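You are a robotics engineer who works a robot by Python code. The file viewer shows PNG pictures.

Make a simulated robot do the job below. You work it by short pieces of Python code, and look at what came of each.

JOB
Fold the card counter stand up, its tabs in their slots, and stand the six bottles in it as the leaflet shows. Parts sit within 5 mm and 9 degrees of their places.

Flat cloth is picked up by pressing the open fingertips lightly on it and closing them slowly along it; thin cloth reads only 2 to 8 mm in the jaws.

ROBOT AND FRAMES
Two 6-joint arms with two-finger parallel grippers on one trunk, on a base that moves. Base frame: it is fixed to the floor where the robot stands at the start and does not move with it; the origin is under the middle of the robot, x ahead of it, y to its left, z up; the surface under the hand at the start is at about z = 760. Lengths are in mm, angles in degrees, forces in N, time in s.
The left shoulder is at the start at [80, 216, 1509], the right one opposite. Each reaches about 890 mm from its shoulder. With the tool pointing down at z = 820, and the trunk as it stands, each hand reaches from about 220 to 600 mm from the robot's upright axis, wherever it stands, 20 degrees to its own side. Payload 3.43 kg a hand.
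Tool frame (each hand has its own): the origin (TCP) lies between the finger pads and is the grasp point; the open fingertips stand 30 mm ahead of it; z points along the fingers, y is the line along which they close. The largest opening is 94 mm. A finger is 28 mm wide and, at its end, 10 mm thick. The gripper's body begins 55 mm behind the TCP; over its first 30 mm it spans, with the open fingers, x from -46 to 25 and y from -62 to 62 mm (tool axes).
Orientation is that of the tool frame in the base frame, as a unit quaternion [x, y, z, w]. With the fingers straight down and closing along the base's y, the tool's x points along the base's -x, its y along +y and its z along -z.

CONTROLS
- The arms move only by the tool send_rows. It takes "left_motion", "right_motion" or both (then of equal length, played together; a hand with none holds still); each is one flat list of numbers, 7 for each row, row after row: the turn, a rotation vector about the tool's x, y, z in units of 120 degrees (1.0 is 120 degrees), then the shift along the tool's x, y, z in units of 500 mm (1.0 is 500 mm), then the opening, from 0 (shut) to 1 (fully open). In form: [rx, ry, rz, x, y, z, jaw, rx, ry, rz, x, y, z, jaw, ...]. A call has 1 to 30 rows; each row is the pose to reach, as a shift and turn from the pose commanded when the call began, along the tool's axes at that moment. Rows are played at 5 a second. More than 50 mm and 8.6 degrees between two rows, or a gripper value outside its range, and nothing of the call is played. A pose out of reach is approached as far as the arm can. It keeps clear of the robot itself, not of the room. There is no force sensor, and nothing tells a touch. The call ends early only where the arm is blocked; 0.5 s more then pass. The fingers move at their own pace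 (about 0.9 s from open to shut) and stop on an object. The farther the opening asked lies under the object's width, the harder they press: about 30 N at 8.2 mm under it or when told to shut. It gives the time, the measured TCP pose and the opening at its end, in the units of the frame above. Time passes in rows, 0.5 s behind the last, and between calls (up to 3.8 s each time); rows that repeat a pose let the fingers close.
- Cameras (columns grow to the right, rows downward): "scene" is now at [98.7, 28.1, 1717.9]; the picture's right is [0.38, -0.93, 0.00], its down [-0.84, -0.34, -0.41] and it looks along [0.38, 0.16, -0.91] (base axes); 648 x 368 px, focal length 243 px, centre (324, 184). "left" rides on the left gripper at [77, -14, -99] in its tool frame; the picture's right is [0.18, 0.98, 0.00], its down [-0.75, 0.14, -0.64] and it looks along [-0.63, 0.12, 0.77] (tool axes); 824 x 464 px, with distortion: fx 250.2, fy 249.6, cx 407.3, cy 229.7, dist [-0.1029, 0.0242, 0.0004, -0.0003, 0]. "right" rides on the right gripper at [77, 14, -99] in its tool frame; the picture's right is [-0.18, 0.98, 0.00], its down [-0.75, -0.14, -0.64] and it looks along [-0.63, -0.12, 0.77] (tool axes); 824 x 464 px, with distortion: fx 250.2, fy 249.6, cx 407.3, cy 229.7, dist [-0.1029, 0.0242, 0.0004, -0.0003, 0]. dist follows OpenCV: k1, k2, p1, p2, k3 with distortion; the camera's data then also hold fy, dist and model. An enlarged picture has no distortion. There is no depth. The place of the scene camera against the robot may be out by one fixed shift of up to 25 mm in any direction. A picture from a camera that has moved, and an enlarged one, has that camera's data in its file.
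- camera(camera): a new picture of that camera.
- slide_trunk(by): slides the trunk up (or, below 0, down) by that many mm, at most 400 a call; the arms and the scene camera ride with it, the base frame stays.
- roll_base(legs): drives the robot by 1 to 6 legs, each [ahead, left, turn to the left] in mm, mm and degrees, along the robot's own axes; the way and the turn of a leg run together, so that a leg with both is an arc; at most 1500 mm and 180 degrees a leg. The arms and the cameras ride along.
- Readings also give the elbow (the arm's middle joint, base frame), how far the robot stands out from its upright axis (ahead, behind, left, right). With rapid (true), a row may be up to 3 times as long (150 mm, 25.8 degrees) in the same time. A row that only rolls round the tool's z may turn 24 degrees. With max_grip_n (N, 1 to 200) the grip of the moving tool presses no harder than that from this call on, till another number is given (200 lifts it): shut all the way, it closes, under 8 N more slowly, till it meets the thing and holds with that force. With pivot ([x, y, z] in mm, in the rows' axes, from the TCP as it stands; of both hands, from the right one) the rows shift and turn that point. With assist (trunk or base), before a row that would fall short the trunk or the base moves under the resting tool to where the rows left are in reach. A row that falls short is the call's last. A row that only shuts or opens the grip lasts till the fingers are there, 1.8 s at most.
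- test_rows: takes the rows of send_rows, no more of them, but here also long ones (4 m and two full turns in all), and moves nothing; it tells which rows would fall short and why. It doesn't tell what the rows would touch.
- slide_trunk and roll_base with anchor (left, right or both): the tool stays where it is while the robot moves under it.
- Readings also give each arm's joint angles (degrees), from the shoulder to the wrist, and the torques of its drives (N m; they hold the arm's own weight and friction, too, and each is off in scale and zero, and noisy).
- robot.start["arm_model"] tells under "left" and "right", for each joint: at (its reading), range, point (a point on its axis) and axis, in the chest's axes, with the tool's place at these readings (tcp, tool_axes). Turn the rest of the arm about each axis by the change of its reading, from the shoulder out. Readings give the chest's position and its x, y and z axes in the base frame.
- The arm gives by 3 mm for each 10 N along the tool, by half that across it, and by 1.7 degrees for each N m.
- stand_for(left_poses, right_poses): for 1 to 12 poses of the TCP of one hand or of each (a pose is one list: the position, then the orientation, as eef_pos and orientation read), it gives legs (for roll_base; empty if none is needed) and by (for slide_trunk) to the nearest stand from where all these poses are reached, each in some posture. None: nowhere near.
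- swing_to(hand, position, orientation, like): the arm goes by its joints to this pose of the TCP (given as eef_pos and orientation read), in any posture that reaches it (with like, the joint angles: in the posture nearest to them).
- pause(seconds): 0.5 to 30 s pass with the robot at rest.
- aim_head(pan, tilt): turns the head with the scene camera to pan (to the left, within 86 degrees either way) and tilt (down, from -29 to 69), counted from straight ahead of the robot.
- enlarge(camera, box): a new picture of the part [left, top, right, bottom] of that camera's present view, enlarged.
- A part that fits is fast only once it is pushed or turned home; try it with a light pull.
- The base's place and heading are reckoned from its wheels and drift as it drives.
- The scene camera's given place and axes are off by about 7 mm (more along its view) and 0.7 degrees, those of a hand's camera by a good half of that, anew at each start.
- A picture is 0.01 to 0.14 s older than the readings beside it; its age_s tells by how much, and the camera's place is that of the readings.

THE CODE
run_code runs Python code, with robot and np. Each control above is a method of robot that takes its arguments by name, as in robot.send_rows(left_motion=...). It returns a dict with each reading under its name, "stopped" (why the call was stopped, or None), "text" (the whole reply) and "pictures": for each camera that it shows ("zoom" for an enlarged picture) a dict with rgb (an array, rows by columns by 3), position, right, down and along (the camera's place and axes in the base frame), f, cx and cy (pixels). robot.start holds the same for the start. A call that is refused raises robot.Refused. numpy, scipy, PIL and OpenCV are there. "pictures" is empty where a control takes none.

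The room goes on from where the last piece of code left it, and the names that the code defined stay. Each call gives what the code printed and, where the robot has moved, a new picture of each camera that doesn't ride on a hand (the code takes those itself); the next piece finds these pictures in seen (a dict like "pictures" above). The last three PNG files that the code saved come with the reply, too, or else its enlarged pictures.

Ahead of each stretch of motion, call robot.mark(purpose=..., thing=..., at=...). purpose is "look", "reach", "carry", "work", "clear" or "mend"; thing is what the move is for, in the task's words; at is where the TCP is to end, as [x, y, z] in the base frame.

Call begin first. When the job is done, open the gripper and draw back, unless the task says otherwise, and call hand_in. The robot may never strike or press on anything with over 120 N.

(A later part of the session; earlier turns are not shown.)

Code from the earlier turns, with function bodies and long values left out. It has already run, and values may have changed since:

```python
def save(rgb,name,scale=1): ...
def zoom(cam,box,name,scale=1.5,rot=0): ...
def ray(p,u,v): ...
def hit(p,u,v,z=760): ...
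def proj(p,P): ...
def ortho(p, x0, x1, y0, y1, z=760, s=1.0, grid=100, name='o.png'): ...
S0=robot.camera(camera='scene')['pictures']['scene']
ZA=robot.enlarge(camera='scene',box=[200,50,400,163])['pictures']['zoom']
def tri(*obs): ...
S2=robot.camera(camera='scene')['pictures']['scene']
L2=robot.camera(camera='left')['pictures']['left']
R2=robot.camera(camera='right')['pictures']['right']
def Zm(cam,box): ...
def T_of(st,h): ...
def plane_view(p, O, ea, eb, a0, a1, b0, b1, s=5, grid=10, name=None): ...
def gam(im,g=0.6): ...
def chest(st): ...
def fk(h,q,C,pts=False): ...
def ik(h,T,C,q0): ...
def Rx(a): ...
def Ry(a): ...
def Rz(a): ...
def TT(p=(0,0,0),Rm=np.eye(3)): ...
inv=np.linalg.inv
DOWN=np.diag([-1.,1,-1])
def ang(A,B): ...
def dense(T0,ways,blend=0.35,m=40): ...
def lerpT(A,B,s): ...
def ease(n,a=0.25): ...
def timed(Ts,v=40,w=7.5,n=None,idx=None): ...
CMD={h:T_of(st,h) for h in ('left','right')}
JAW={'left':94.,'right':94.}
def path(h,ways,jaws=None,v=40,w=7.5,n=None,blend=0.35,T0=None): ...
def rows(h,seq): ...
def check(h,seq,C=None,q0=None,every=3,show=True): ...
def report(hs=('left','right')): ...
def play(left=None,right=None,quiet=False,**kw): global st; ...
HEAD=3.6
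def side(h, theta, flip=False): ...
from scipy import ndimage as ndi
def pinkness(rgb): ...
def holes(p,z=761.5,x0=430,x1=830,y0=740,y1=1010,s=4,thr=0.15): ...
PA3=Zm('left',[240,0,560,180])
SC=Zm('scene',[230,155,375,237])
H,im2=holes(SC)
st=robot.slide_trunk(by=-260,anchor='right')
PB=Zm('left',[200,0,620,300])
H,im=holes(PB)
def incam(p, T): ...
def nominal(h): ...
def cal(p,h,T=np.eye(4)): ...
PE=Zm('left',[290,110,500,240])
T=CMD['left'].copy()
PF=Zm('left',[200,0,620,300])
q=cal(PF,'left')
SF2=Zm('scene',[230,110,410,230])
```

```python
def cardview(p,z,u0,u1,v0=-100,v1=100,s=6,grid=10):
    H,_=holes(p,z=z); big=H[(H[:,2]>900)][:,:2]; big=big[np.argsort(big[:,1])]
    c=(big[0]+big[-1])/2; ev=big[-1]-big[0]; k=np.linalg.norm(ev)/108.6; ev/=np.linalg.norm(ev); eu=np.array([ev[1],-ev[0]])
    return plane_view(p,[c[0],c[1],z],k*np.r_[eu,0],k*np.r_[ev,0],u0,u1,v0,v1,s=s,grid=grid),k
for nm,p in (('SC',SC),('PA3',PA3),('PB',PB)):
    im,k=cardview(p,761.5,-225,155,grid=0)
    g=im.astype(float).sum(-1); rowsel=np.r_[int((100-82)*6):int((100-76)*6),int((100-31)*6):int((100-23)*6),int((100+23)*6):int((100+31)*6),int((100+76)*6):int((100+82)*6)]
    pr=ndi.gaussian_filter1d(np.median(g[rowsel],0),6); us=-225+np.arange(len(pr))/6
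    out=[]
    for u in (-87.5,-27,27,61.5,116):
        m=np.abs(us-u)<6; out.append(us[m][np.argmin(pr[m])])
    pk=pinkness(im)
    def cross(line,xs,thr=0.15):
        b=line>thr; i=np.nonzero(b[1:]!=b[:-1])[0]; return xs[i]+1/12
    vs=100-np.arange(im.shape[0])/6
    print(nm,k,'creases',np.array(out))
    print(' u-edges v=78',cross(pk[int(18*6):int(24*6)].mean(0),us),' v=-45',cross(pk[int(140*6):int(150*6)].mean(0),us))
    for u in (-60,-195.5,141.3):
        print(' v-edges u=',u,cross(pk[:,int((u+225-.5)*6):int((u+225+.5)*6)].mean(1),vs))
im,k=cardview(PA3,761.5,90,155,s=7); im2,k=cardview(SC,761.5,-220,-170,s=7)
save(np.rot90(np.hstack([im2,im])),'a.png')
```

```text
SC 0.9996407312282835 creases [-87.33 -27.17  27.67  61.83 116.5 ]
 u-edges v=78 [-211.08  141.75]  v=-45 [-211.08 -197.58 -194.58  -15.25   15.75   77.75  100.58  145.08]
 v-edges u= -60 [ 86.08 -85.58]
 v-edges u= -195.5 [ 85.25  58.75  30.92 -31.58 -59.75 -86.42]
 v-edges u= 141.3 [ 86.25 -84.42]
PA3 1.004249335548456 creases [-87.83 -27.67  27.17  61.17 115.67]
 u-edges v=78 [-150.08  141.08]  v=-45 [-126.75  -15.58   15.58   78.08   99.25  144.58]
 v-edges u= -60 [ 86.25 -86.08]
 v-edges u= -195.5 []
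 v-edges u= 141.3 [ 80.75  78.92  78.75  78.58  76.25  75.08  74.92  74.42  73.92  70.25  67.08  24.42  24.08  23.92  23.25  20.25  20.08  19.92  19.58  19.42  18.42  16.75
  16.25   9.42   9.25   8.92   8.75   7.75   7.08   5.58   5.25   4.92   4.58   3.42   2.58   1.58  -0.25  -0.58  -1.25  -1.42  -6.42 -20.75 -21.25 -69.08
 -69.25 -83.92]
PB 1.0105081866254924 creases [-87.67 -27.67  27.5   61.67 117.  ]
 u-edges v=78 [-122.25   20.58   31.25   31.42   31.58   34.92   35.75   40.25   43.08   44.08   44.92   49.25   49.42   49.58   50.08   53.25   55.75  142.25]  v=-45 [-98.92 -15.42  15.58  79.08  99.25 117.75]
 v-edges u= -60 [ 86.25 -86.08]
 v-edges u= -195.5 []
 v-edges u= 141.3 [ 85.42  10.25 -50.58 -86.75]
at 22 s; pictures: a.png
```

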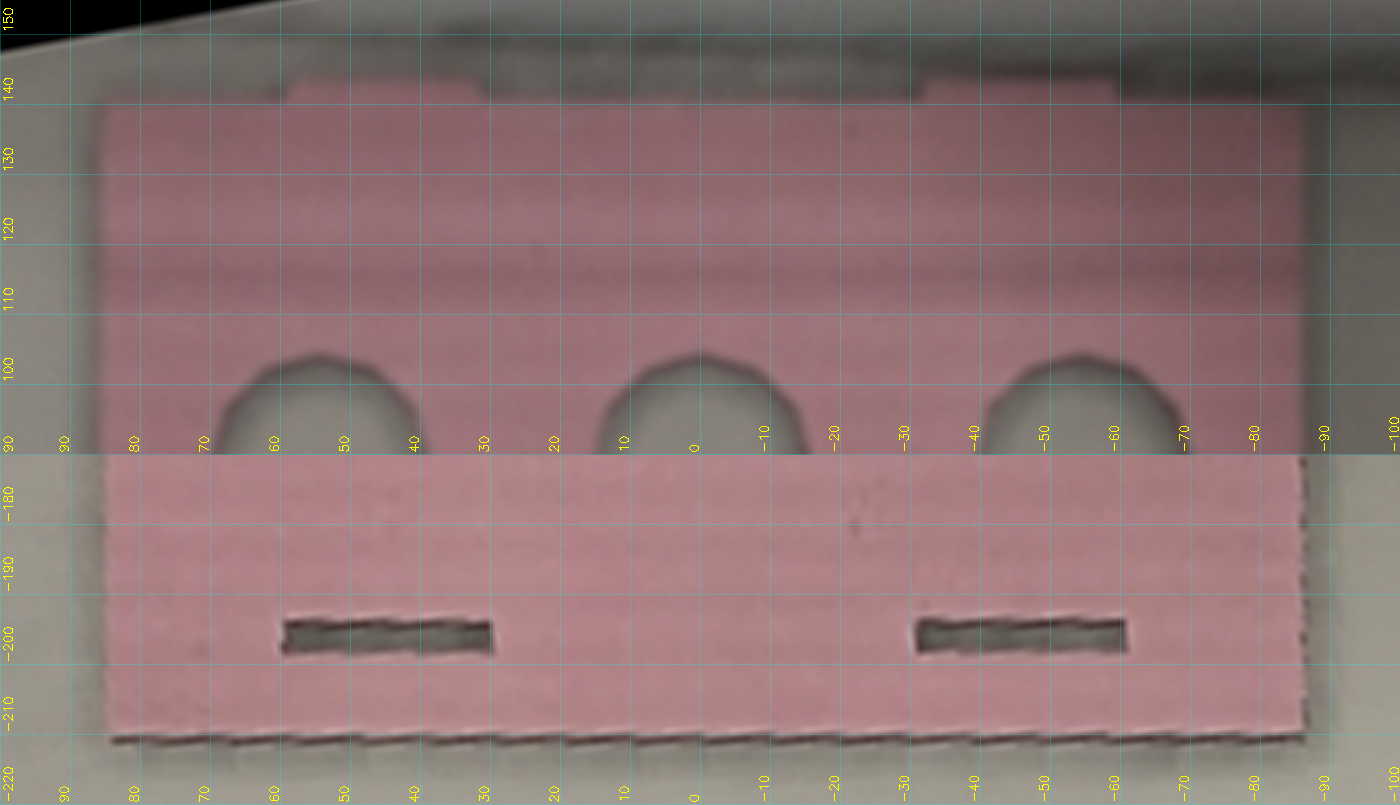

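```python
CS=np.array([-87.3,-27.2,27.2,61.4,115.8]); S_FRONT,S_SLOT,S_END,S_TAB,HW,TH=-210.3,-196.0,140.8,144.2,85.4,1.6
def F(s,c,k=None):
    """frame (u,v,w) on the card's mid-plane at arc length s, relative to the upper shelf's centre; c: five crease angles"""
    if k is None: k=int(np.searchsorted(CS,s))
    T=np.eye(4); at=0.
    for i in range(2,k):
        T=T@TT([CS[i]-at,0,0])@TT(Rm=Ry(-c[i])); at=CS[i]
    for i in range(1,k-1,-1):
        T=T@TT([CS[i]-at,0,0])@TT(Rm=Ry(c[i])); at=CS[i]
    return T@TT([s-at,0,0])
print(F(S_END,[90,90,90,-90,90])[:3,3],F(S_SLOT,[90,90,90,-90,90])[:3,3])
def G(h,depth=22,flip=False): return TT([0,(HW-depth)*(1 if h=='left' else -1),0],side(h,0,flip))
def cardpose(p,theta,yaw=HEAD): return TT(p,Rz(yaw)@Ry(-theta))
BRIDGE=TT([0,26.85,28.1],DOWN)   # left tool in the card frame
C1=chest(st); C1[2,3]+=150
up=TT([0,0,150])
T2h=cardpose([520,790,1190],72)
sl=path('left',[cardpose([615,860,1040],22,5)@BRIDGE,T2h@BRIDGE],T0=up@CMD['left'],v=28,w=6)
ql,_=check('left',sl,C1)
sr=path('right',[T2h@G('right',-55)],T0=up@CMD['right'],n=len(sl))
qr,_=check('right',sr,C1)
qr,_=check('right',[(T2h@G('right'),0)],C1,qr)
T2f=cardpose([520,790,1270],90); flat=[0]*5
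qr,_=check('right',[(T2f@G('right'),0)],C1,qr)
ql,_=check('left',path('left',[T2h@BRIDGE@TT([0,0,-35]),T2f@F(-118,flat)@G('left',-70,True),T2f@F(-118,flat)@G('left',22,True)],T0=T2h@BRIDGE),C1,ql)
Tb=T2f@F(-118,[90,0,0,0,0]); ql,_=check('left',[(Tb@G('left',22,True),0)],C1,ql)
T2g=Tb@inv(F(-118,[90,90,0,0,0])); qr,_=check('right',[(T2g@G('right'),0)],C1,qr); print(T2g)
for c in ([90,90,0,0,0],[90,90,90,-90,0],[90,90,90,-90,100]):
    ql,_=check('left',[(T2g@F(137,c)@G('left'),0)],C1,ql)
ql,_=check('left',[(T2g@TT([0,27,-15],np.eye(3)),0)],C1,[0,0,0,100,0,-100,0])
```

```text
[81.6  0.  59.2] [81.5  0.  60.1]
left 0 tcp [658. 896. 983.] q [  -2.   41.   62.   -0. -102.    4.] err 0.0 mar 13 elb [ 337.  885. 1151.] wr [ 655.  896. 1188.]
left 3 tcp [ 627.  891. 1030.] q [  -2.   31.   89.   -1. -107.    4.] err 0.0 mar 8 elb [ 287.  881. 1106.] wr [ 582.  886. 1230.]
left 6 tcp [ 584.  874. 1087.] q [  -5.   20.  114.   -3. -104.    5.] err 0.0 mar 11 elb [ 228.  873. 1070.] wr [ 482.  866. 1265.]
left 9 tcp [ 546.  850. 1134.] q [-10.  10. 131.  -8. -94.   7.] err 0.0 mar 16 elb [ 169.  865. 1048.] wr [ 395.  839. 1272.]
left 12 tcp [ 508.  826. 1179.] q [-18.   0. 142. -16. -80.  11.] err 0.0 mar 5 elb [ 109.  867. 1036.] wr [ 323.  813. 1267.]
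left 15 tcp [ 492.  815. 1199.] q [-22.  -4. 146. -21. -73.  14.] err 0.0 mar 1 elb [  83.  872. 1034.] wr [ 297.  803. 1262.]
right 0 tcp [ 432.  619. 1240.] q [  9.   9. 125.  96. -96.  75.] err 0.0 mar 19 elb [ 191.  438. 1047.] wr [ 445.  415. 1240.]
right 3 tcp [ 449.  624. 1231.] q [  8.  11. 121.  95. -96.  86.] err 0.0 mar 19 elb [ 199.  439. 1049.] wr [ 461.  420. 1231.]
right 6 tcp [ 472.  632. 1219.] q [  6.  13. 115.  94. -95. 101.] err 0.0 mar 20 elb [ 212.  441. 1053.] wr [ 485.  427. 1219.]
right 9 tcp [ 496.  639. 1207.] q [  5.  15. 110.  93. -94. 116.] err 0.0 mar 21 elb [ 226.  443. 1058.] wr [ 508.  435. 1207.]
right 12 tcp [ 519.  647. 1195.] q [  4.  17. 104.  92. -94. 131.] err 0.0 mar 21 elb [ 240.  445. 1064.] wr [ 531.  442. 1195.]
right 15 tcp [ 529.  650. 1190.] q [  4.  18. 101.  92. -93. 137.] err 0.0 mar 22 elb [ 247.  446. 1066.] wr [ 542.  445. 1190.]
right 0 tcp [ 524.  727. 1190.] q [ -6.  19. 101.  87. -85. 137.] err 0.0 mar 30 elb [ 246.  472. 1067.] wr [ 537.  522. 1190.]
right 0 tcp [ 524.  727. 1270.] q [ -6.  25. 107.  86. -85. 132.] err 0.0 mar 30 elb [ 280.  478. 1085.] wr [ 537.  522. 1270.]
left 0 tcp [ 486.  815. 1201.] q [-22.  -4. 147. -22. -73.  14.] err 0.0 mar 0 elb [  80.  873. 1034.] wr [ 291.  802. 1264.]
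left 3 tcp [ 464.  827. 1204.] q [-12. -10. 152.  -3. -68.   3.] err 0.0 mar -5 elb [  45.  880. 1035.] wr [ 268.  847. 1262.]
left 6 tcp [ 476.  858. 1190.] q [ 15.  -7. 142.  48. -71. -29.] err 0.0 mar 5 elb [  61.  874. 1034.] wr [ 299.  952. 1233.]
left 9 tcp [ 489.  890. 1176.] q [ 27.   3. 124.  78. -86. -48.] err 0.0 mar 23 elb [ 119.  905. 1039.] wr [ 356. 1044. 1202.]
left 12 tcp [ 501.  921. 1162.] q [  30.   16.  101.   94. -104.  -61.] err 0.0 mar 11 elb [ 183.  950. 1060.] wr [ 433. 1115. 1172.]
left 15 tcp [ 513.  895. 1152.] q [  24.   23.   87.   99. -112.  -68.] err 0.0 mar 3 elb [ 224.  957. 1078.] wr [ 500. 1100. 1152.]
left 18 tcp [ 516.  853. 1152.] q [  19.   20.   91.   97. -108.  -68.] err 0.0 mar 7 elb [ 218.  938. 1071.] wr [ 503. 1058. 1152.]
left 0 tcp [ 485.  851. 1183.] q [  20.   17.  101.  100. -108.   30.] err 0.0 mar 7 elb [ 201.  935. 1064.] wr [ 472. 1056. 1183.]
right 0 tcp [ 497.  725. 1243.] q [ -7.  19. 111.  86. -85.  40.] err 0.0 mar 30 elb [ 247.  473. 1067.] wr [ 510.  520. 1243.]
[[  -1.     -0.06   -0.    492.85]
 [  -0.06    1.     -0.    788.29]
 [   0.      0.     -1.   1242.8 ]
 [   0.      0.      0.      1.  ]]
left 0 tcp [ 352.  843. 1243.] q [  29.    5.  130.  112. -110.   50.] err 0.0 mar 5 elb [ 130.  915. 1041.] wr [ 339. 1048. 1243.]
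left 0 tcp [ 386.  845. 1209.] q [  26.    6.  122.  107. -110.   41.] err 0.0 mar 5 elb [ 136.  914. 1042.] wr [ 373. 1050. 1209.]
left 0 tcp [ 411.  847. 1188.] q [  24.    8.  115.  104. -110.  -64.] err 0.0 mar 5 elb [ 146.  917. 1045.] wr [ 398. 1051. 1188.]
left 0 tcp [ 491.  815. 1258.] q [ -12.   46.  115.    0. -161.   12.] err 0.0 mar -46 elb [ 354.  835. 1175.] wr [ 491.  815. 1463.]
at 22 s; pictures: none, as the robot has not moved
```

```python
robot.mark(purpose='carry',thing='card counter stand',at=[533,808,1180])
st=robot.slide_trunk(by=150); print(st['stopped'],st['left_gripper_width'],st['chest position'])
dz=st['chest position'][2]-1248.3
for h in CMD: CMD[h]=TT([0,0,dz])@CMD[h]
report()
T2h=cardpose([560,780,1170],65)
sl=path('left',[cardpose([630,860,1040],22,5)@BRIDGE,T2h@BRIDGE],v=26,w=5.5)
sr=path('right',[T2h@G('right',-50)],n=len(sl))
print(check('left',sl,show=False)[1],check('right',sr,show=False)[1],len(sl))
if 20<st['left_gripper_width']<32 and check('left',sl,show=False)[1]>2:
    play(sl,sr)
RP=Zm('right',[200,0,620,300]); save(RP['rgb'],'a.png',1.5)
LP=Zm('left',[200,0,620,300]); save(np.rot90(LP['rgb'],2),'b.png',1.5)
```

```text
None 28.5 [4.2, 656.4, 1398.6]
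left at [663.3 897.2 980.3] off [2.81 0.23 0.3 ] rot off [ 0.    0.   -0.18] jaw 28.5 q [-1.6, 43.2, 0.0, 58.2, 0.0, -101.4, 3.7]
right at [ 430.6  618.3 1240.4] off [-0.5 -0.6 -0.3] rot off [0. 0. 0.] jaw 33.8 q [8.9, 9.2, 0.0, 125.0, 96.1, -96.3, 74.4]
9.12633737037065 18.791171044204773 16
clock 28.4 rows 16
left at [ 534.1  805.3 1182.9] off [1.2  0.1  1.02] rot off [-0.02 -0.09  0.05] jaw 11.9 q [-20.1, 5.0, 0.0, 137.5, -18.5, -79.4, 12.3]
right at [ 567.3  645.7 1171.9] off [-1.2   0.83  1.9 ] rot off [-0.04 -0.27  0.4 ] jaw 33.8 q [4.2, 23.7, 0.0, 89.4, 91.7, -94.4, 137.9]
at 29 s; pictures: scene, a.png, b.png
```

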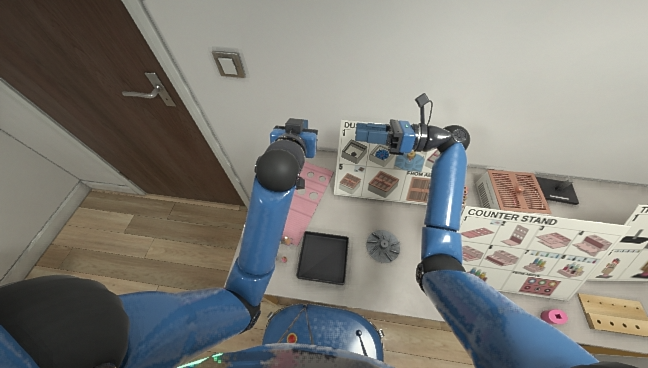

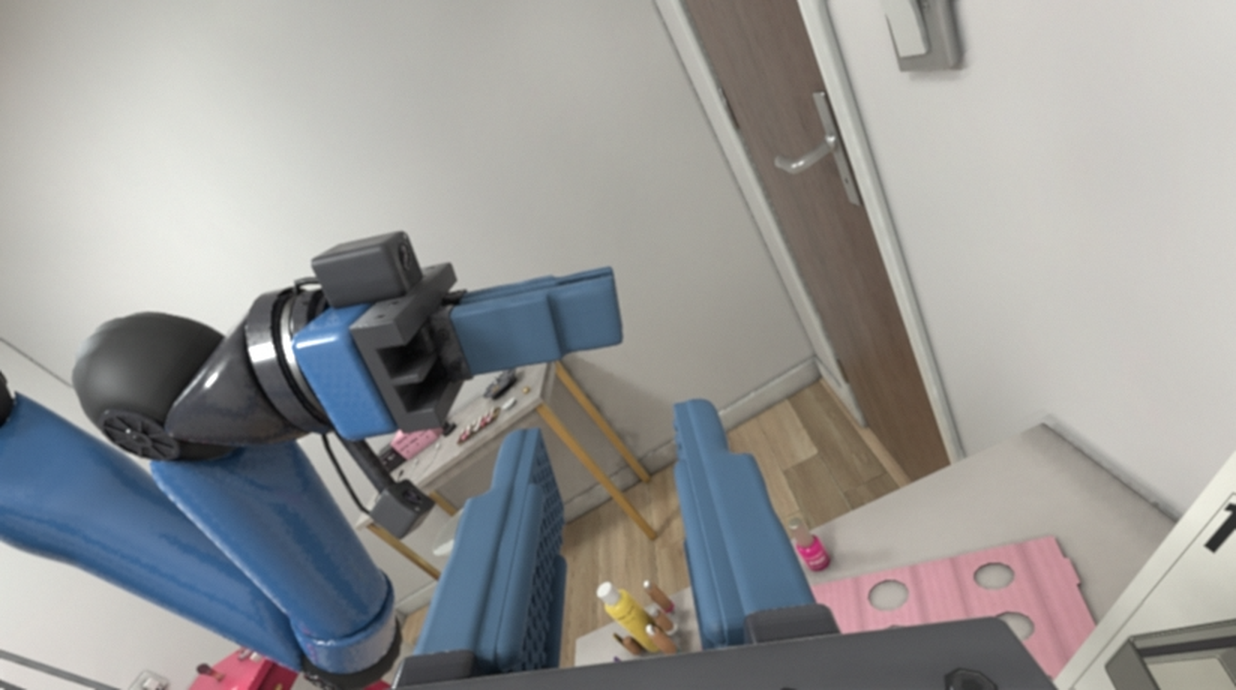

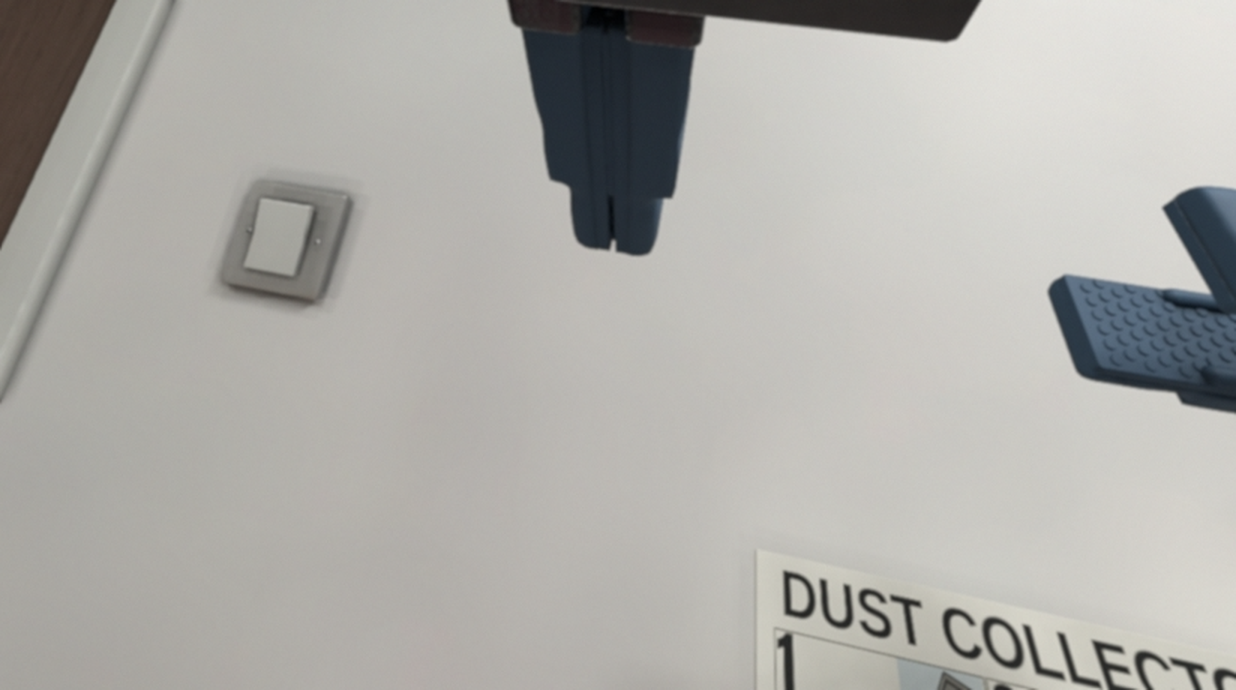

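```python
S3=robot.camera(camera='scene')['pictures']['scene']
SD=Zm('scene',[230,150,400,310]); save(SD['rgb'],'a.png',2)
RD=Zm('right',[380,190,520,290]); save(np.rot90(RD['rgb'],0),'b.png',1.5)
L3=robot.camera(camera='left')['pictures']['left']; save(np.rot90(L3['rgb'],2),'c.png',1.5)
R3=robot.camera(camera='right')['pictures']['right']
```

```text
at 29 s; pictures: a.png, b.png, c.png
```

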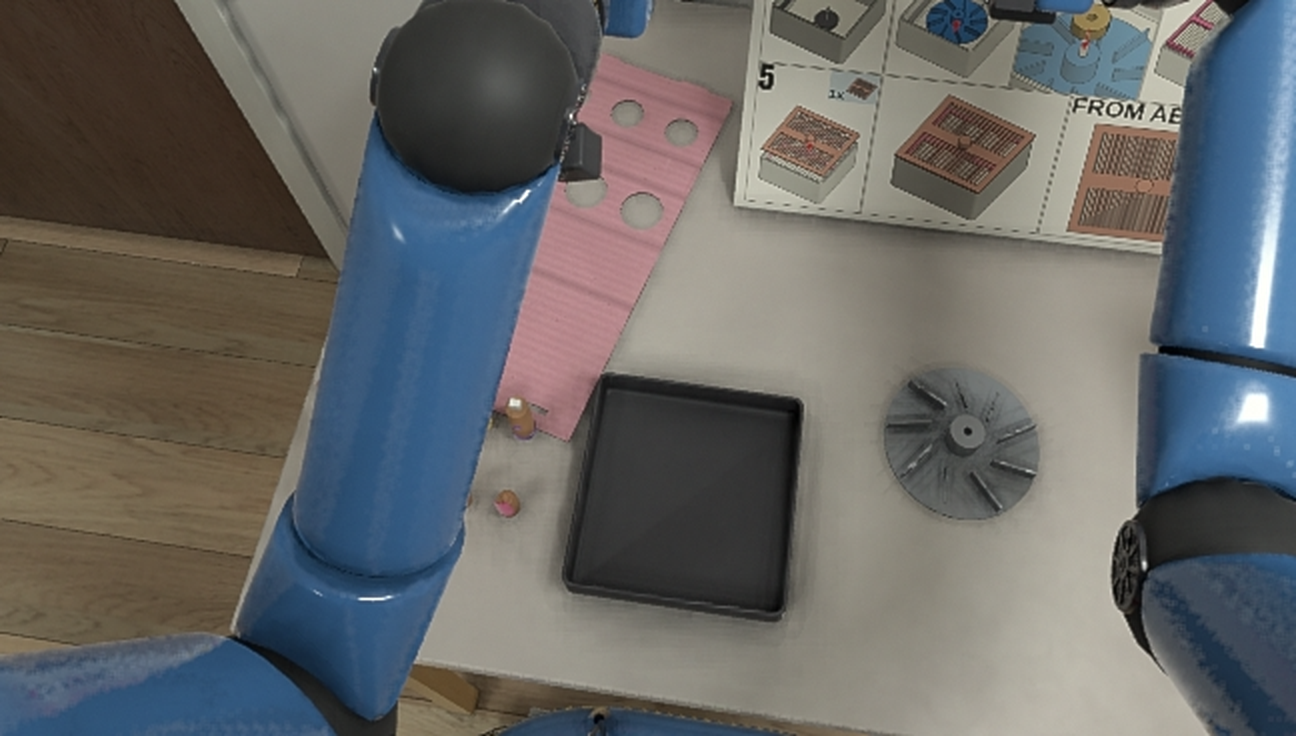

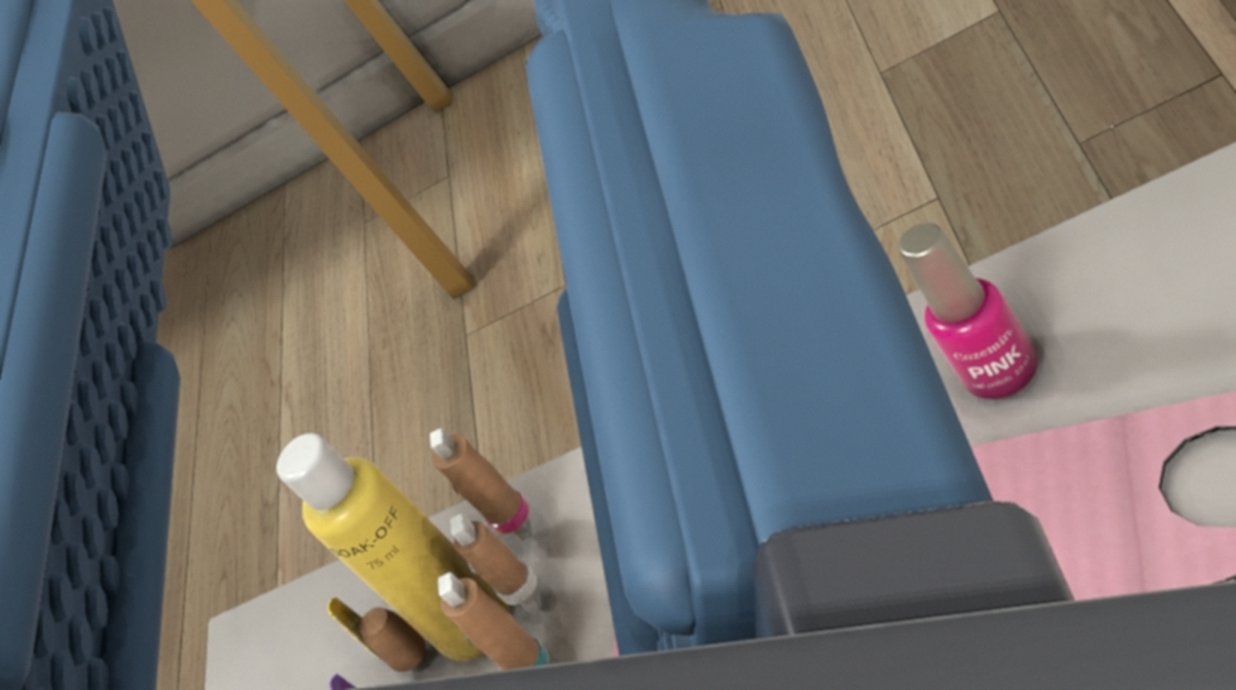

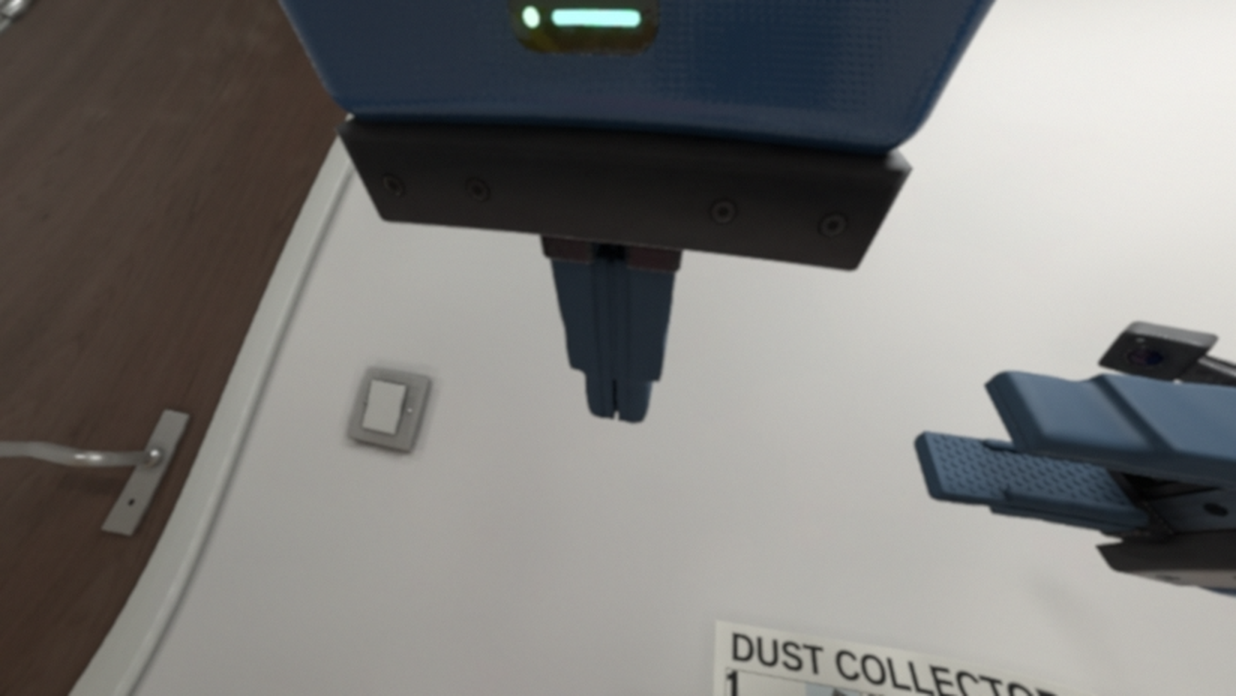

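```python
a=ortho(SD,230,830,640,1080,z=761,s=1.6,grid=50,name=None); b=ortho(S2,230,830,640,1080,z=761,s=1.6,grid=50,name=None)
save(np.hstack([a,b]),'a.png')
print(holes(SD,x0=350)[0])
SE=Zm('scene',[255,215,363,276]); save(SE['rgb'],'b.png',2)
TR=T_of(st,'right'); RE=Zm('right',[440,200,640,320]); print(holes(cal(RE,'right',TR),x0=350)[0]); ortho(cal(RE,'right',TR),430,830,700,1080,z=761,s=2,grid=50,name='c.png');
```

```text
[[ 676.88  849.65  634.94   28.25   28.5 ]
 [ 666.2   796.45  636.56   28.5    28.25]
 [ 578.9   813.6  1029.5    35.75   36.75]
 [ 388.21  873.21   90.81    9.     11.25]]
[[ 687.14  895.34  685.75   29.25   29.25]
 [ 599.96  911.98 1055.56   36.5    36.5 ]]
at 29 s; pictures: a.png, b.png, c.png
```

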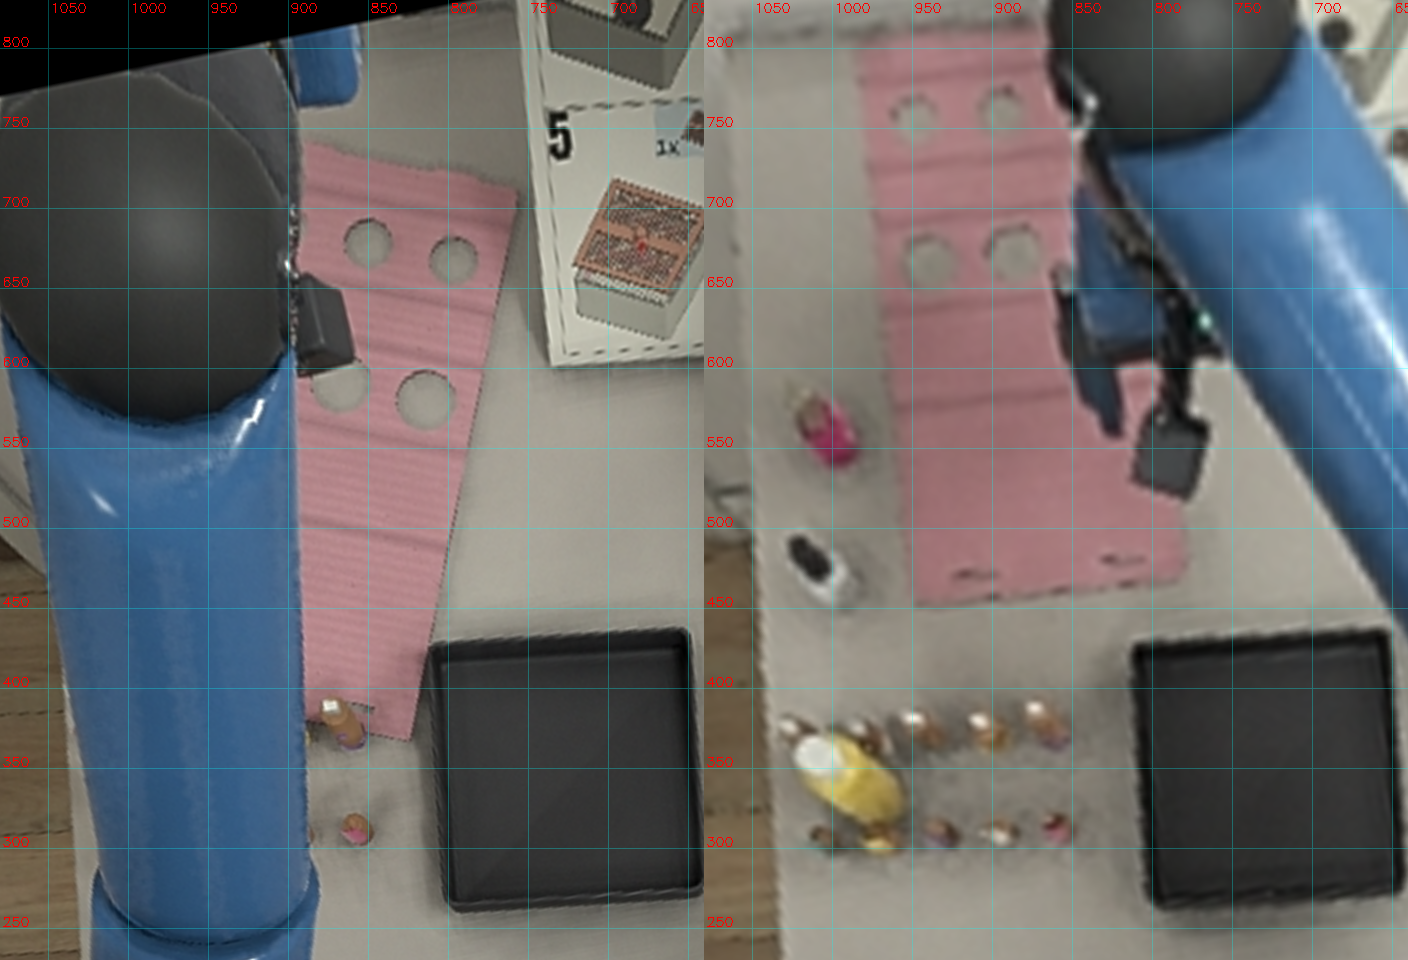

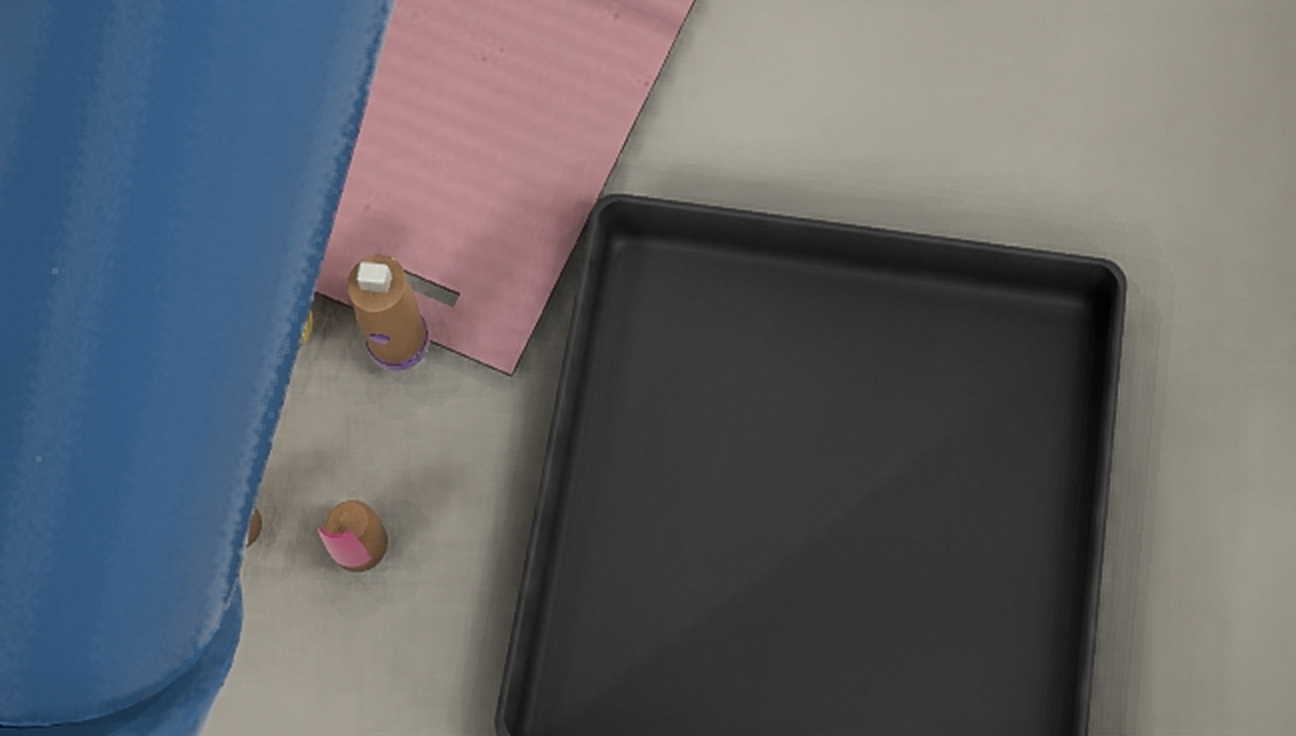

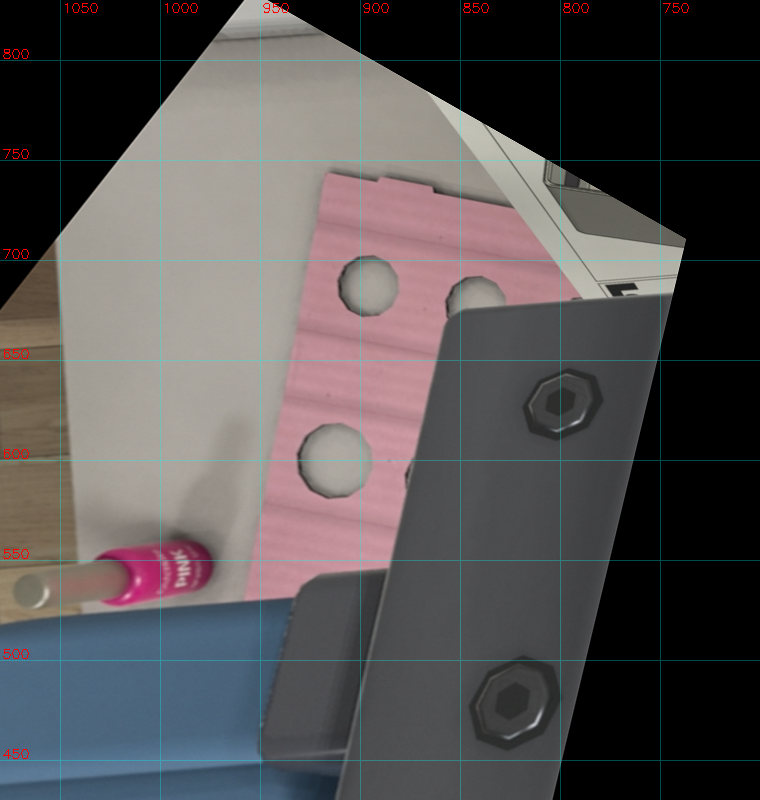

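```python
def holes_tool(p,h,z,a0=-70,a1=115,b0=-30,b1=30,s=10):
    im=plane_view(cal(p,h),[0,0,z],[0,-1,0],[-1,0,0],a0,a1,b0,b1,s=s,grid=0); return im
A=holes_tool(PE,'left',27.3); B=holes_tool(PF,'left',27.3)
save(np.vstack([A[200:600,150:1450],B[200:600,150:1450]]),'a.png')
for im in (A,B):
    pk=ndi.gaussian_filter(pinkness(im),1.5)
    out=[]
    for a in (-27.3,27.0):
        col=pk[:,int((a+70)*10)-20:int((a+70)*10)+20].mean(1); i=np.nonzero(col[440:]>0.17)[0][0]+440; out.append(30-i/10)
    row=pk[500:580].mean(0); out.append(-70+np.nonzero(row>0.17)[0][0]/10)
    row=pk[295:305].mean(0); i=np.nonzero(row[1100:]>0.17)[0][0]+1100; out.append(-70+i/10)
    print(out)
```

```text
[np.float64(-18.5), np.float64(-18.5), np.float64(-56.8), np.float64(45.7)]
[np.float64(-18.299999999999997), np.float64(-14.0), np.float64(-58.3), np.float64(45.599999999999994)]
at 29 s; pictures: a.png
```

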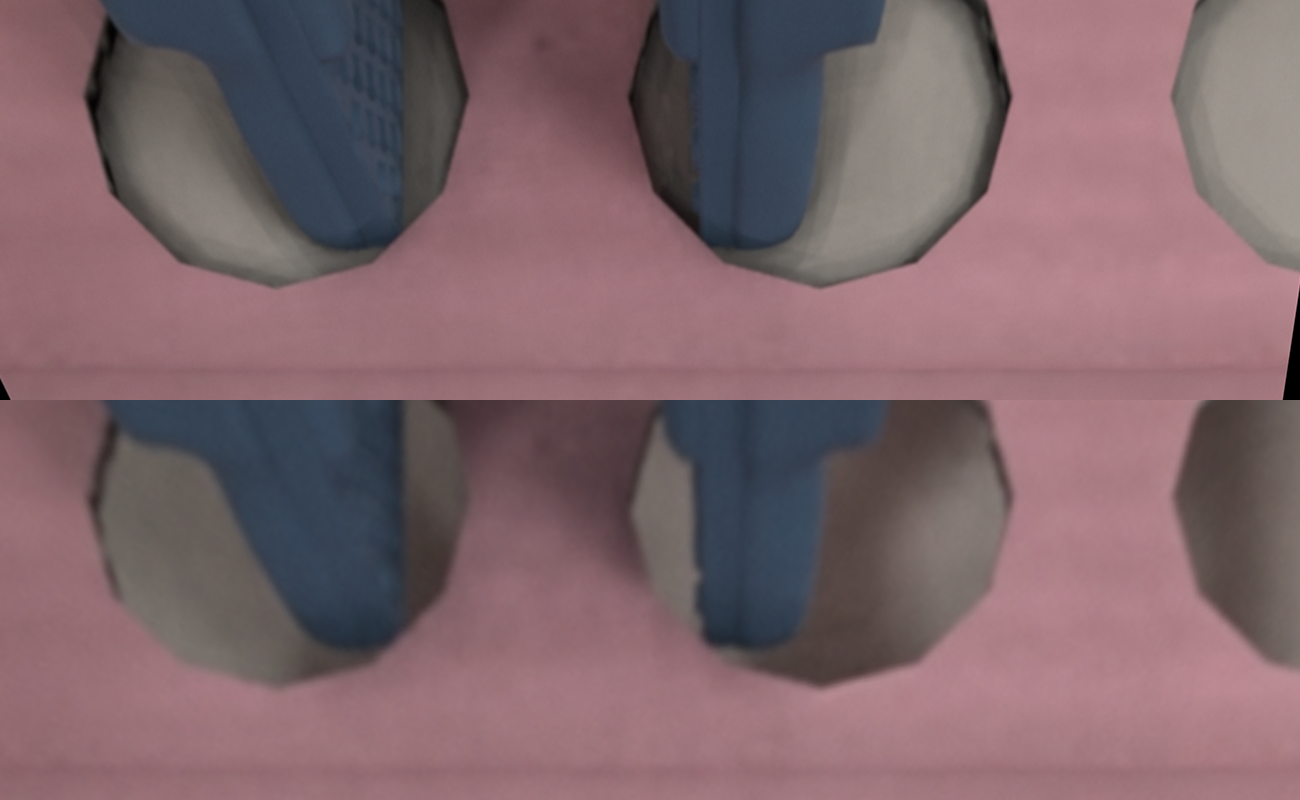

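```python
print('dust TL',tri((S2,338.5,141.5),(L2,824-993/1.5,464-115/1.5),(S0,219.5,59)))
print('dust TR',tri((S2,451.5,152),(ZA,761/2,213/2),(R2,824-952/1.5,464-110/1.5)))
print('counter TL',tri((S2,448.5,222),(ZA,493/2,570/2)))
print('dust BL',hit(cal(R2,'right',TT([459.1,720.3,1049.3],Rz(3.6)@DOWN)),824-608/1.5,464-417/1.5))
def boxpts(x0,x1,y0,y1,z0,z1,d=9):
    g=[np.linspace(a,b,max(2,int(np.ceil((b-a)/d))+1)) for a,b in ((x0,x1),(y0,y1),(z0,z1))]
    P=np.stack(np.meshgrid(*g,indexing='ij'),-1).reshape(-1,3)
    m=np.zeros(len(P),bool)
    for i in range(3): m|=(P[:,i]==g[i][0])|(P[:,i]==g[i][-1])
    return P[m]
def cylpts(A,B,r,d=18):
    A=np.array(A,float);B=np.array(B,float); a=(B-A)/np.linalg.norm(B-A); e1=np.cross(a,[.3,.5,.81]); e1/=np.linalg.norm(e1); e2=np.cross(a,e1)
    t=np.linspace(0,2*np.pi,max(8,int(2*np.pi*r/d)),endpoint=False); ring=r*(np.cos(t)[:,None]*e1+np.sin(t)[:,None]*e2)
    return np.vstack([ring+A+(B-A)*s for s in np.linspace(0,1,max(2,int(np.linalg.norm(B-A)/d)+1))])
_sp=np.random.RandomState(0).randn(150,3); _sp/=np.linalg.norm(_sp,axis=1)[:,None]
def handpts(h,j,fingers=True):
    s=-14 if h=='left' else 14; w=max(52,j/2+18)
    P=[boxpts(-25,25,-w,w,-72,-55),boxpts(-46,-22,-16,16,-100,-58),boxpts(-23,23,-50,50,-105,-72),cylpts([0,0,-105],[0,0,-205],37),_sp*48+[0,0,-205],boxpts(66,108,s-19,s+19,-130,-88)]
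    if fingers:
        for g in (1,-1):
            for q in (boxpts(-14,14,j/2,j/2+10,3,30,6),boxpts(-14,14,j/2,j/2+18,-55,3)): P.append(q*[1,g,1])
    return np.vstack(P)
def armpts(h,T,j,q,C,fingers=True):
    _,P=fk(h,q,C,True); Hp=handpts(h,j,fingers)@T[:3,:3].T+T[:3,3]
    return np.vstack([Hp,cylpts(P[4],P[5],47,25),cylpts(P[3],P[4],52,25),_sp*58+P[3],cylpts(P[1],P[3],58,30)])
def sd_box(P,T,half):
    q=np.abs((P-T[:3,3])@T[:3,:3])-half; return np.linalg.norm(np.maximum(q,0),axis=1)+np.minimum(q.max(1),0)
def sd_cyl(P,c,r,h):
    q=np.stack([np.linalg.norm(P[:,:2]-c,axis=1)-r,np.abs(P[:,2]-760-h/2)-h/2],1); return np.linalg.norm(np.maximum(q,0),axis=1)+np.minimum(q.max(1),0)
def board(BL,TL,W=420,yaw=3.4):
    BL=np.array(BL,float);TL=np.array(TL,float); ey=np.array([-np.sin(np.radians(yaw)),np.cos(np.radians(yaw)),0]); eu=TL-BL; eu-=ey*(eu@ey); L=np.linalg.norm(eu); eu/=L
    T=TT(BL+eu*L/2-ey*W/2,np.stack([eu,ey,np.cross(eu,ey)],1)); return lambda P: sd_box(P,T,np.array([L/2,W/2,3]))
ENV={'bench':lambda P: sd_box(P,TT([533,185,740],Rz(3.4)),np.array([310,875,20])),
 'wall':lambda P: (np.array([812,960])-P[:,:2])@np.array([.998,.059]),
 'tray':lambda P: sd_box(P,TT([348,714,775],Rz(3.4)),np.array([83,80,15])),
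 'fan':lambda P: sd_cyl(P,[438,515],63,40),
 'fingers':lambda P: sd_box(P,TT([340,925,795],Rz(3.4)),np.array([42,85,35])),
 'yellow':lambda P: sd_cyl(P,[330,965],18,140),'pink':lambda P: sd_cyl(P,[550,988],14,88),'white':lambda P: sd_cyl(P,[461,986],14,88),'black':lambda P: sd_cyl(P,[295,240],14,88),
 'dust':board([604,735,760],[760,745,1020]),'counter':board([350,343,760],[508,352,1020])}
from scipy.spatial import cKDTree
def clear(left=None,right=None,C=None,skip=(),q0=None,lim=60):
    C=chest(st) if C is None else C; S={'left':left or [(CMD['left'],JAW['left'])],'right':right or [(CMD['right'],JAW['right'])]}
    n=max(len(s) for s in S.values()); q={h:(q0 or {}).get(h,st[h+'_joint angles']) for h in S}; best={}; mar={h:999 for h in S}
    for i in range(n):
        P={}
        for h in S:
            T,j=S[h][min(i,len(S[h])-1)]; q[h],e,m=ik(h,T,C,q[h]); mar[h]=min(mar[h],m if e<1 else -99); P[h]=armpts(h,T,max(j,2),q[h],C)
            for k,f in ENV.items():
                if k in skip: continue
                d=f(P[h]).min()
                if d<best.get((h,k),(lim,))[0]: best[(h,k)]=(round(float(d)),i)
        d=cKDTree(P['left']).query(P['right'])[0].min()
        if d<best.get('arms',(lim,))[0]: best['arms']=(round(float(d)),i)
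    step={h:(round(max([np.linalg.norm(a[0][:3,3]-b[0][:3,3]) for a,b in zip([(CMD[h],0)]+S[h][:-1],S[h])])),round(max([ang(a[0],b[0]) for a,b in zip([(CMD[h],0)]+S[h][:-1],S[h])]),1)) for h in S}
    print('rows',n,'joint margin',{h:round(m) for h,m in mar.items()},'steps',step,'near',best); return q
K0=cardpose([589.5,858.7,760.8],0,-11.2)
tz=np.array([0,np.cos(np.radians(58)),-np.sin(np.radians(58))]); tx=np.array([-1.,0,0]); PR=np.stack([tx,np.cross(tz,tx),tz],1)
def press(K,lift): return K@TT(np.array([-116,-58,0.8+lift+4])-30*tz,PR)
JAW['left']=0
sl=path('left',[K0@TT([-10,0,190])@BRIDGE@TT(Rm=Ry(0)),K0@TT([0,0,65])@BRIDGE],[42,42],v=36,w=7.5)
sr=path('right',[press(K0,200)@TT([0,0,-60]),press(K0,55)@TT([0,0,-20])],[0,0],n=len(sl)+4)
sl=path('left',[K0@TT([-10,0,190])@BRIDGE@TT(Rm=Ry(0)),K0@TT([0,0,65])@BRIDGE],[42,42],n=len(sr))
q=clear(sl,sr); print(q)
arc=[(K0@TT([CS[0],0,0])@TT(Rm=Ry(-a))@TT([-CS[0],0,0])@BRIDGE,29) for a in (0,10,20,30,40)]
print(clear(arc,[(press(K0,0),0)],q0=q))
```

```text
dust TL (array([ 739.94,  745.86, 1033.88]), [1.5, 2.2, 1.3])
dust TR (array([ 769.75,  330.12, 1035.93]), [3.1, 1.0, 2.6])
counter TL (array([ 484.95,  361.1 , 1034.67]), [0.2, 0.2])
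dust BL [604.97 721.47 760.  ]
rows 20 joint margin {'left': 4, 'right': 6} steps {'left': (30, np.float64(5.6)), 'right': (47, np.float64(9.2))} near {'arms': (42, 14), ('left', 'pink'): (59, 18), ('right', 'tray'): (47, 19)}
{'left': array([ -2.66,  28.95,   0.  ,  60.39,   0.01, -89.35, -12.13]), 'right': array([-32.16,  10.26,   0.  ,  84.24,  22.44, -71.37,  44.1 ])}
rows 5 joint margin {'left': 39, 'right': 57} steps {'left': (406, np.float64(66.5)), 'right': (427, np.float64(117.5))} near {('left', 'bench'): (-1, 0), ('left', 'pink'): (30, 2), ('right', 'bench'): (0, 4), ('right', 'tray'): (17, 4), 'arms': (34, 4), ('left', 'white'): (48, 4), ('left', 'fingers'): (27, 4), ('left', 'yellow'): (56, 4)}
{'left': array([  3.04,   0.99,   0.  ,  88.19,  14.58, -51.48, -23.03]), 'right': array([-33.13,  13.68,   0.  ,  66.51,  24.8 , -57.86,  38.75])}
at 29 s; pictures: none, as the robot has not moved
```

```python
ENV['dust']=board([604,730,760],[740,742,1036]); ENV['counter']=board([350,343,760],[487,355,1036])
sr=path('right',[press(K0,130)@TT([0,0,-70]),press(K0,30)],[0,0],n=22,blend=0.5)
sl=path('left',[K0@TT([-10,0,190])@BRIDGE,K0@TT([0,0,45])@BRIDGE],[42,42],n=22,blend=0.5)
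clear(sl,sr)
t=robot.test_rows(left_motion=rows('left',sl),right_motion=rows('right',sr))['text']; print(t)
if 'fall short' not in t:
    robot.mark(purpose='mend',thing='card counter stand',at=(K0@BRIDGE)[:3,3].tolist())
    play(sl,sr,max_grip_n=30)
    TL=T_of(st,'left'); LP=Zm('left',[170,0,650,270]); save(np.rot90(LP['rgb'],2),'a.png',1.5)
    print(holes(cal(LP,'left',TL),z=761.3,x0=350)[0])
    plane_view(cal(LP,'left'),[0,0,TL[2,3]-761.3],[0,-1,0],[-1,0,0],-70,115,-60,40,s=7,grid=10,name='b.png')
    R4=robot.camera(camera='right')['pictures']['right']; save(np.rot90(R4['rgb'],2),'c.png',1.5)
```

```text
rows 22 joint margin {'left': 5, 'right': 9} steps {'left': (27, np.float64(5.2)), 'right': (42, np.float64(8.1))} near {'arms': (59, 21), ('left', 'pink'): (58, 18), ('right', 'tray'): (26, 21), ('left', 'bench'): (44, 21), ('right', 'bench'): (30, 21)}
every row is in reach
clock 33.7 rows 22
left at [598.2 885.5 833.9] off [3.48 0.46 0.  ] rot off [-0.02 -0.23 -0.16] jaw 42.2 q [-2.6, 30.1, 0.0, 55.2, 0.1, -85.1, -12.2]
right at [458.9 810.1 822.5] off [-2.46  1.36  1.46] rot off [-0.04  0.05  0.23] jaw 0.2 q [-33.3, 12.2, 0.0, 74.5, 23.4, -63.8, 41.6]
[[ 691.43  889.64  657.88   28.75   28.75]
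 [ 669.61  783.08  644.25   28.75   28.25]
 [ 582.74  800.78 1036.12   36.5    36.  ]]
at 34 s; pictures: scene, a.png, b.png, c.png
```

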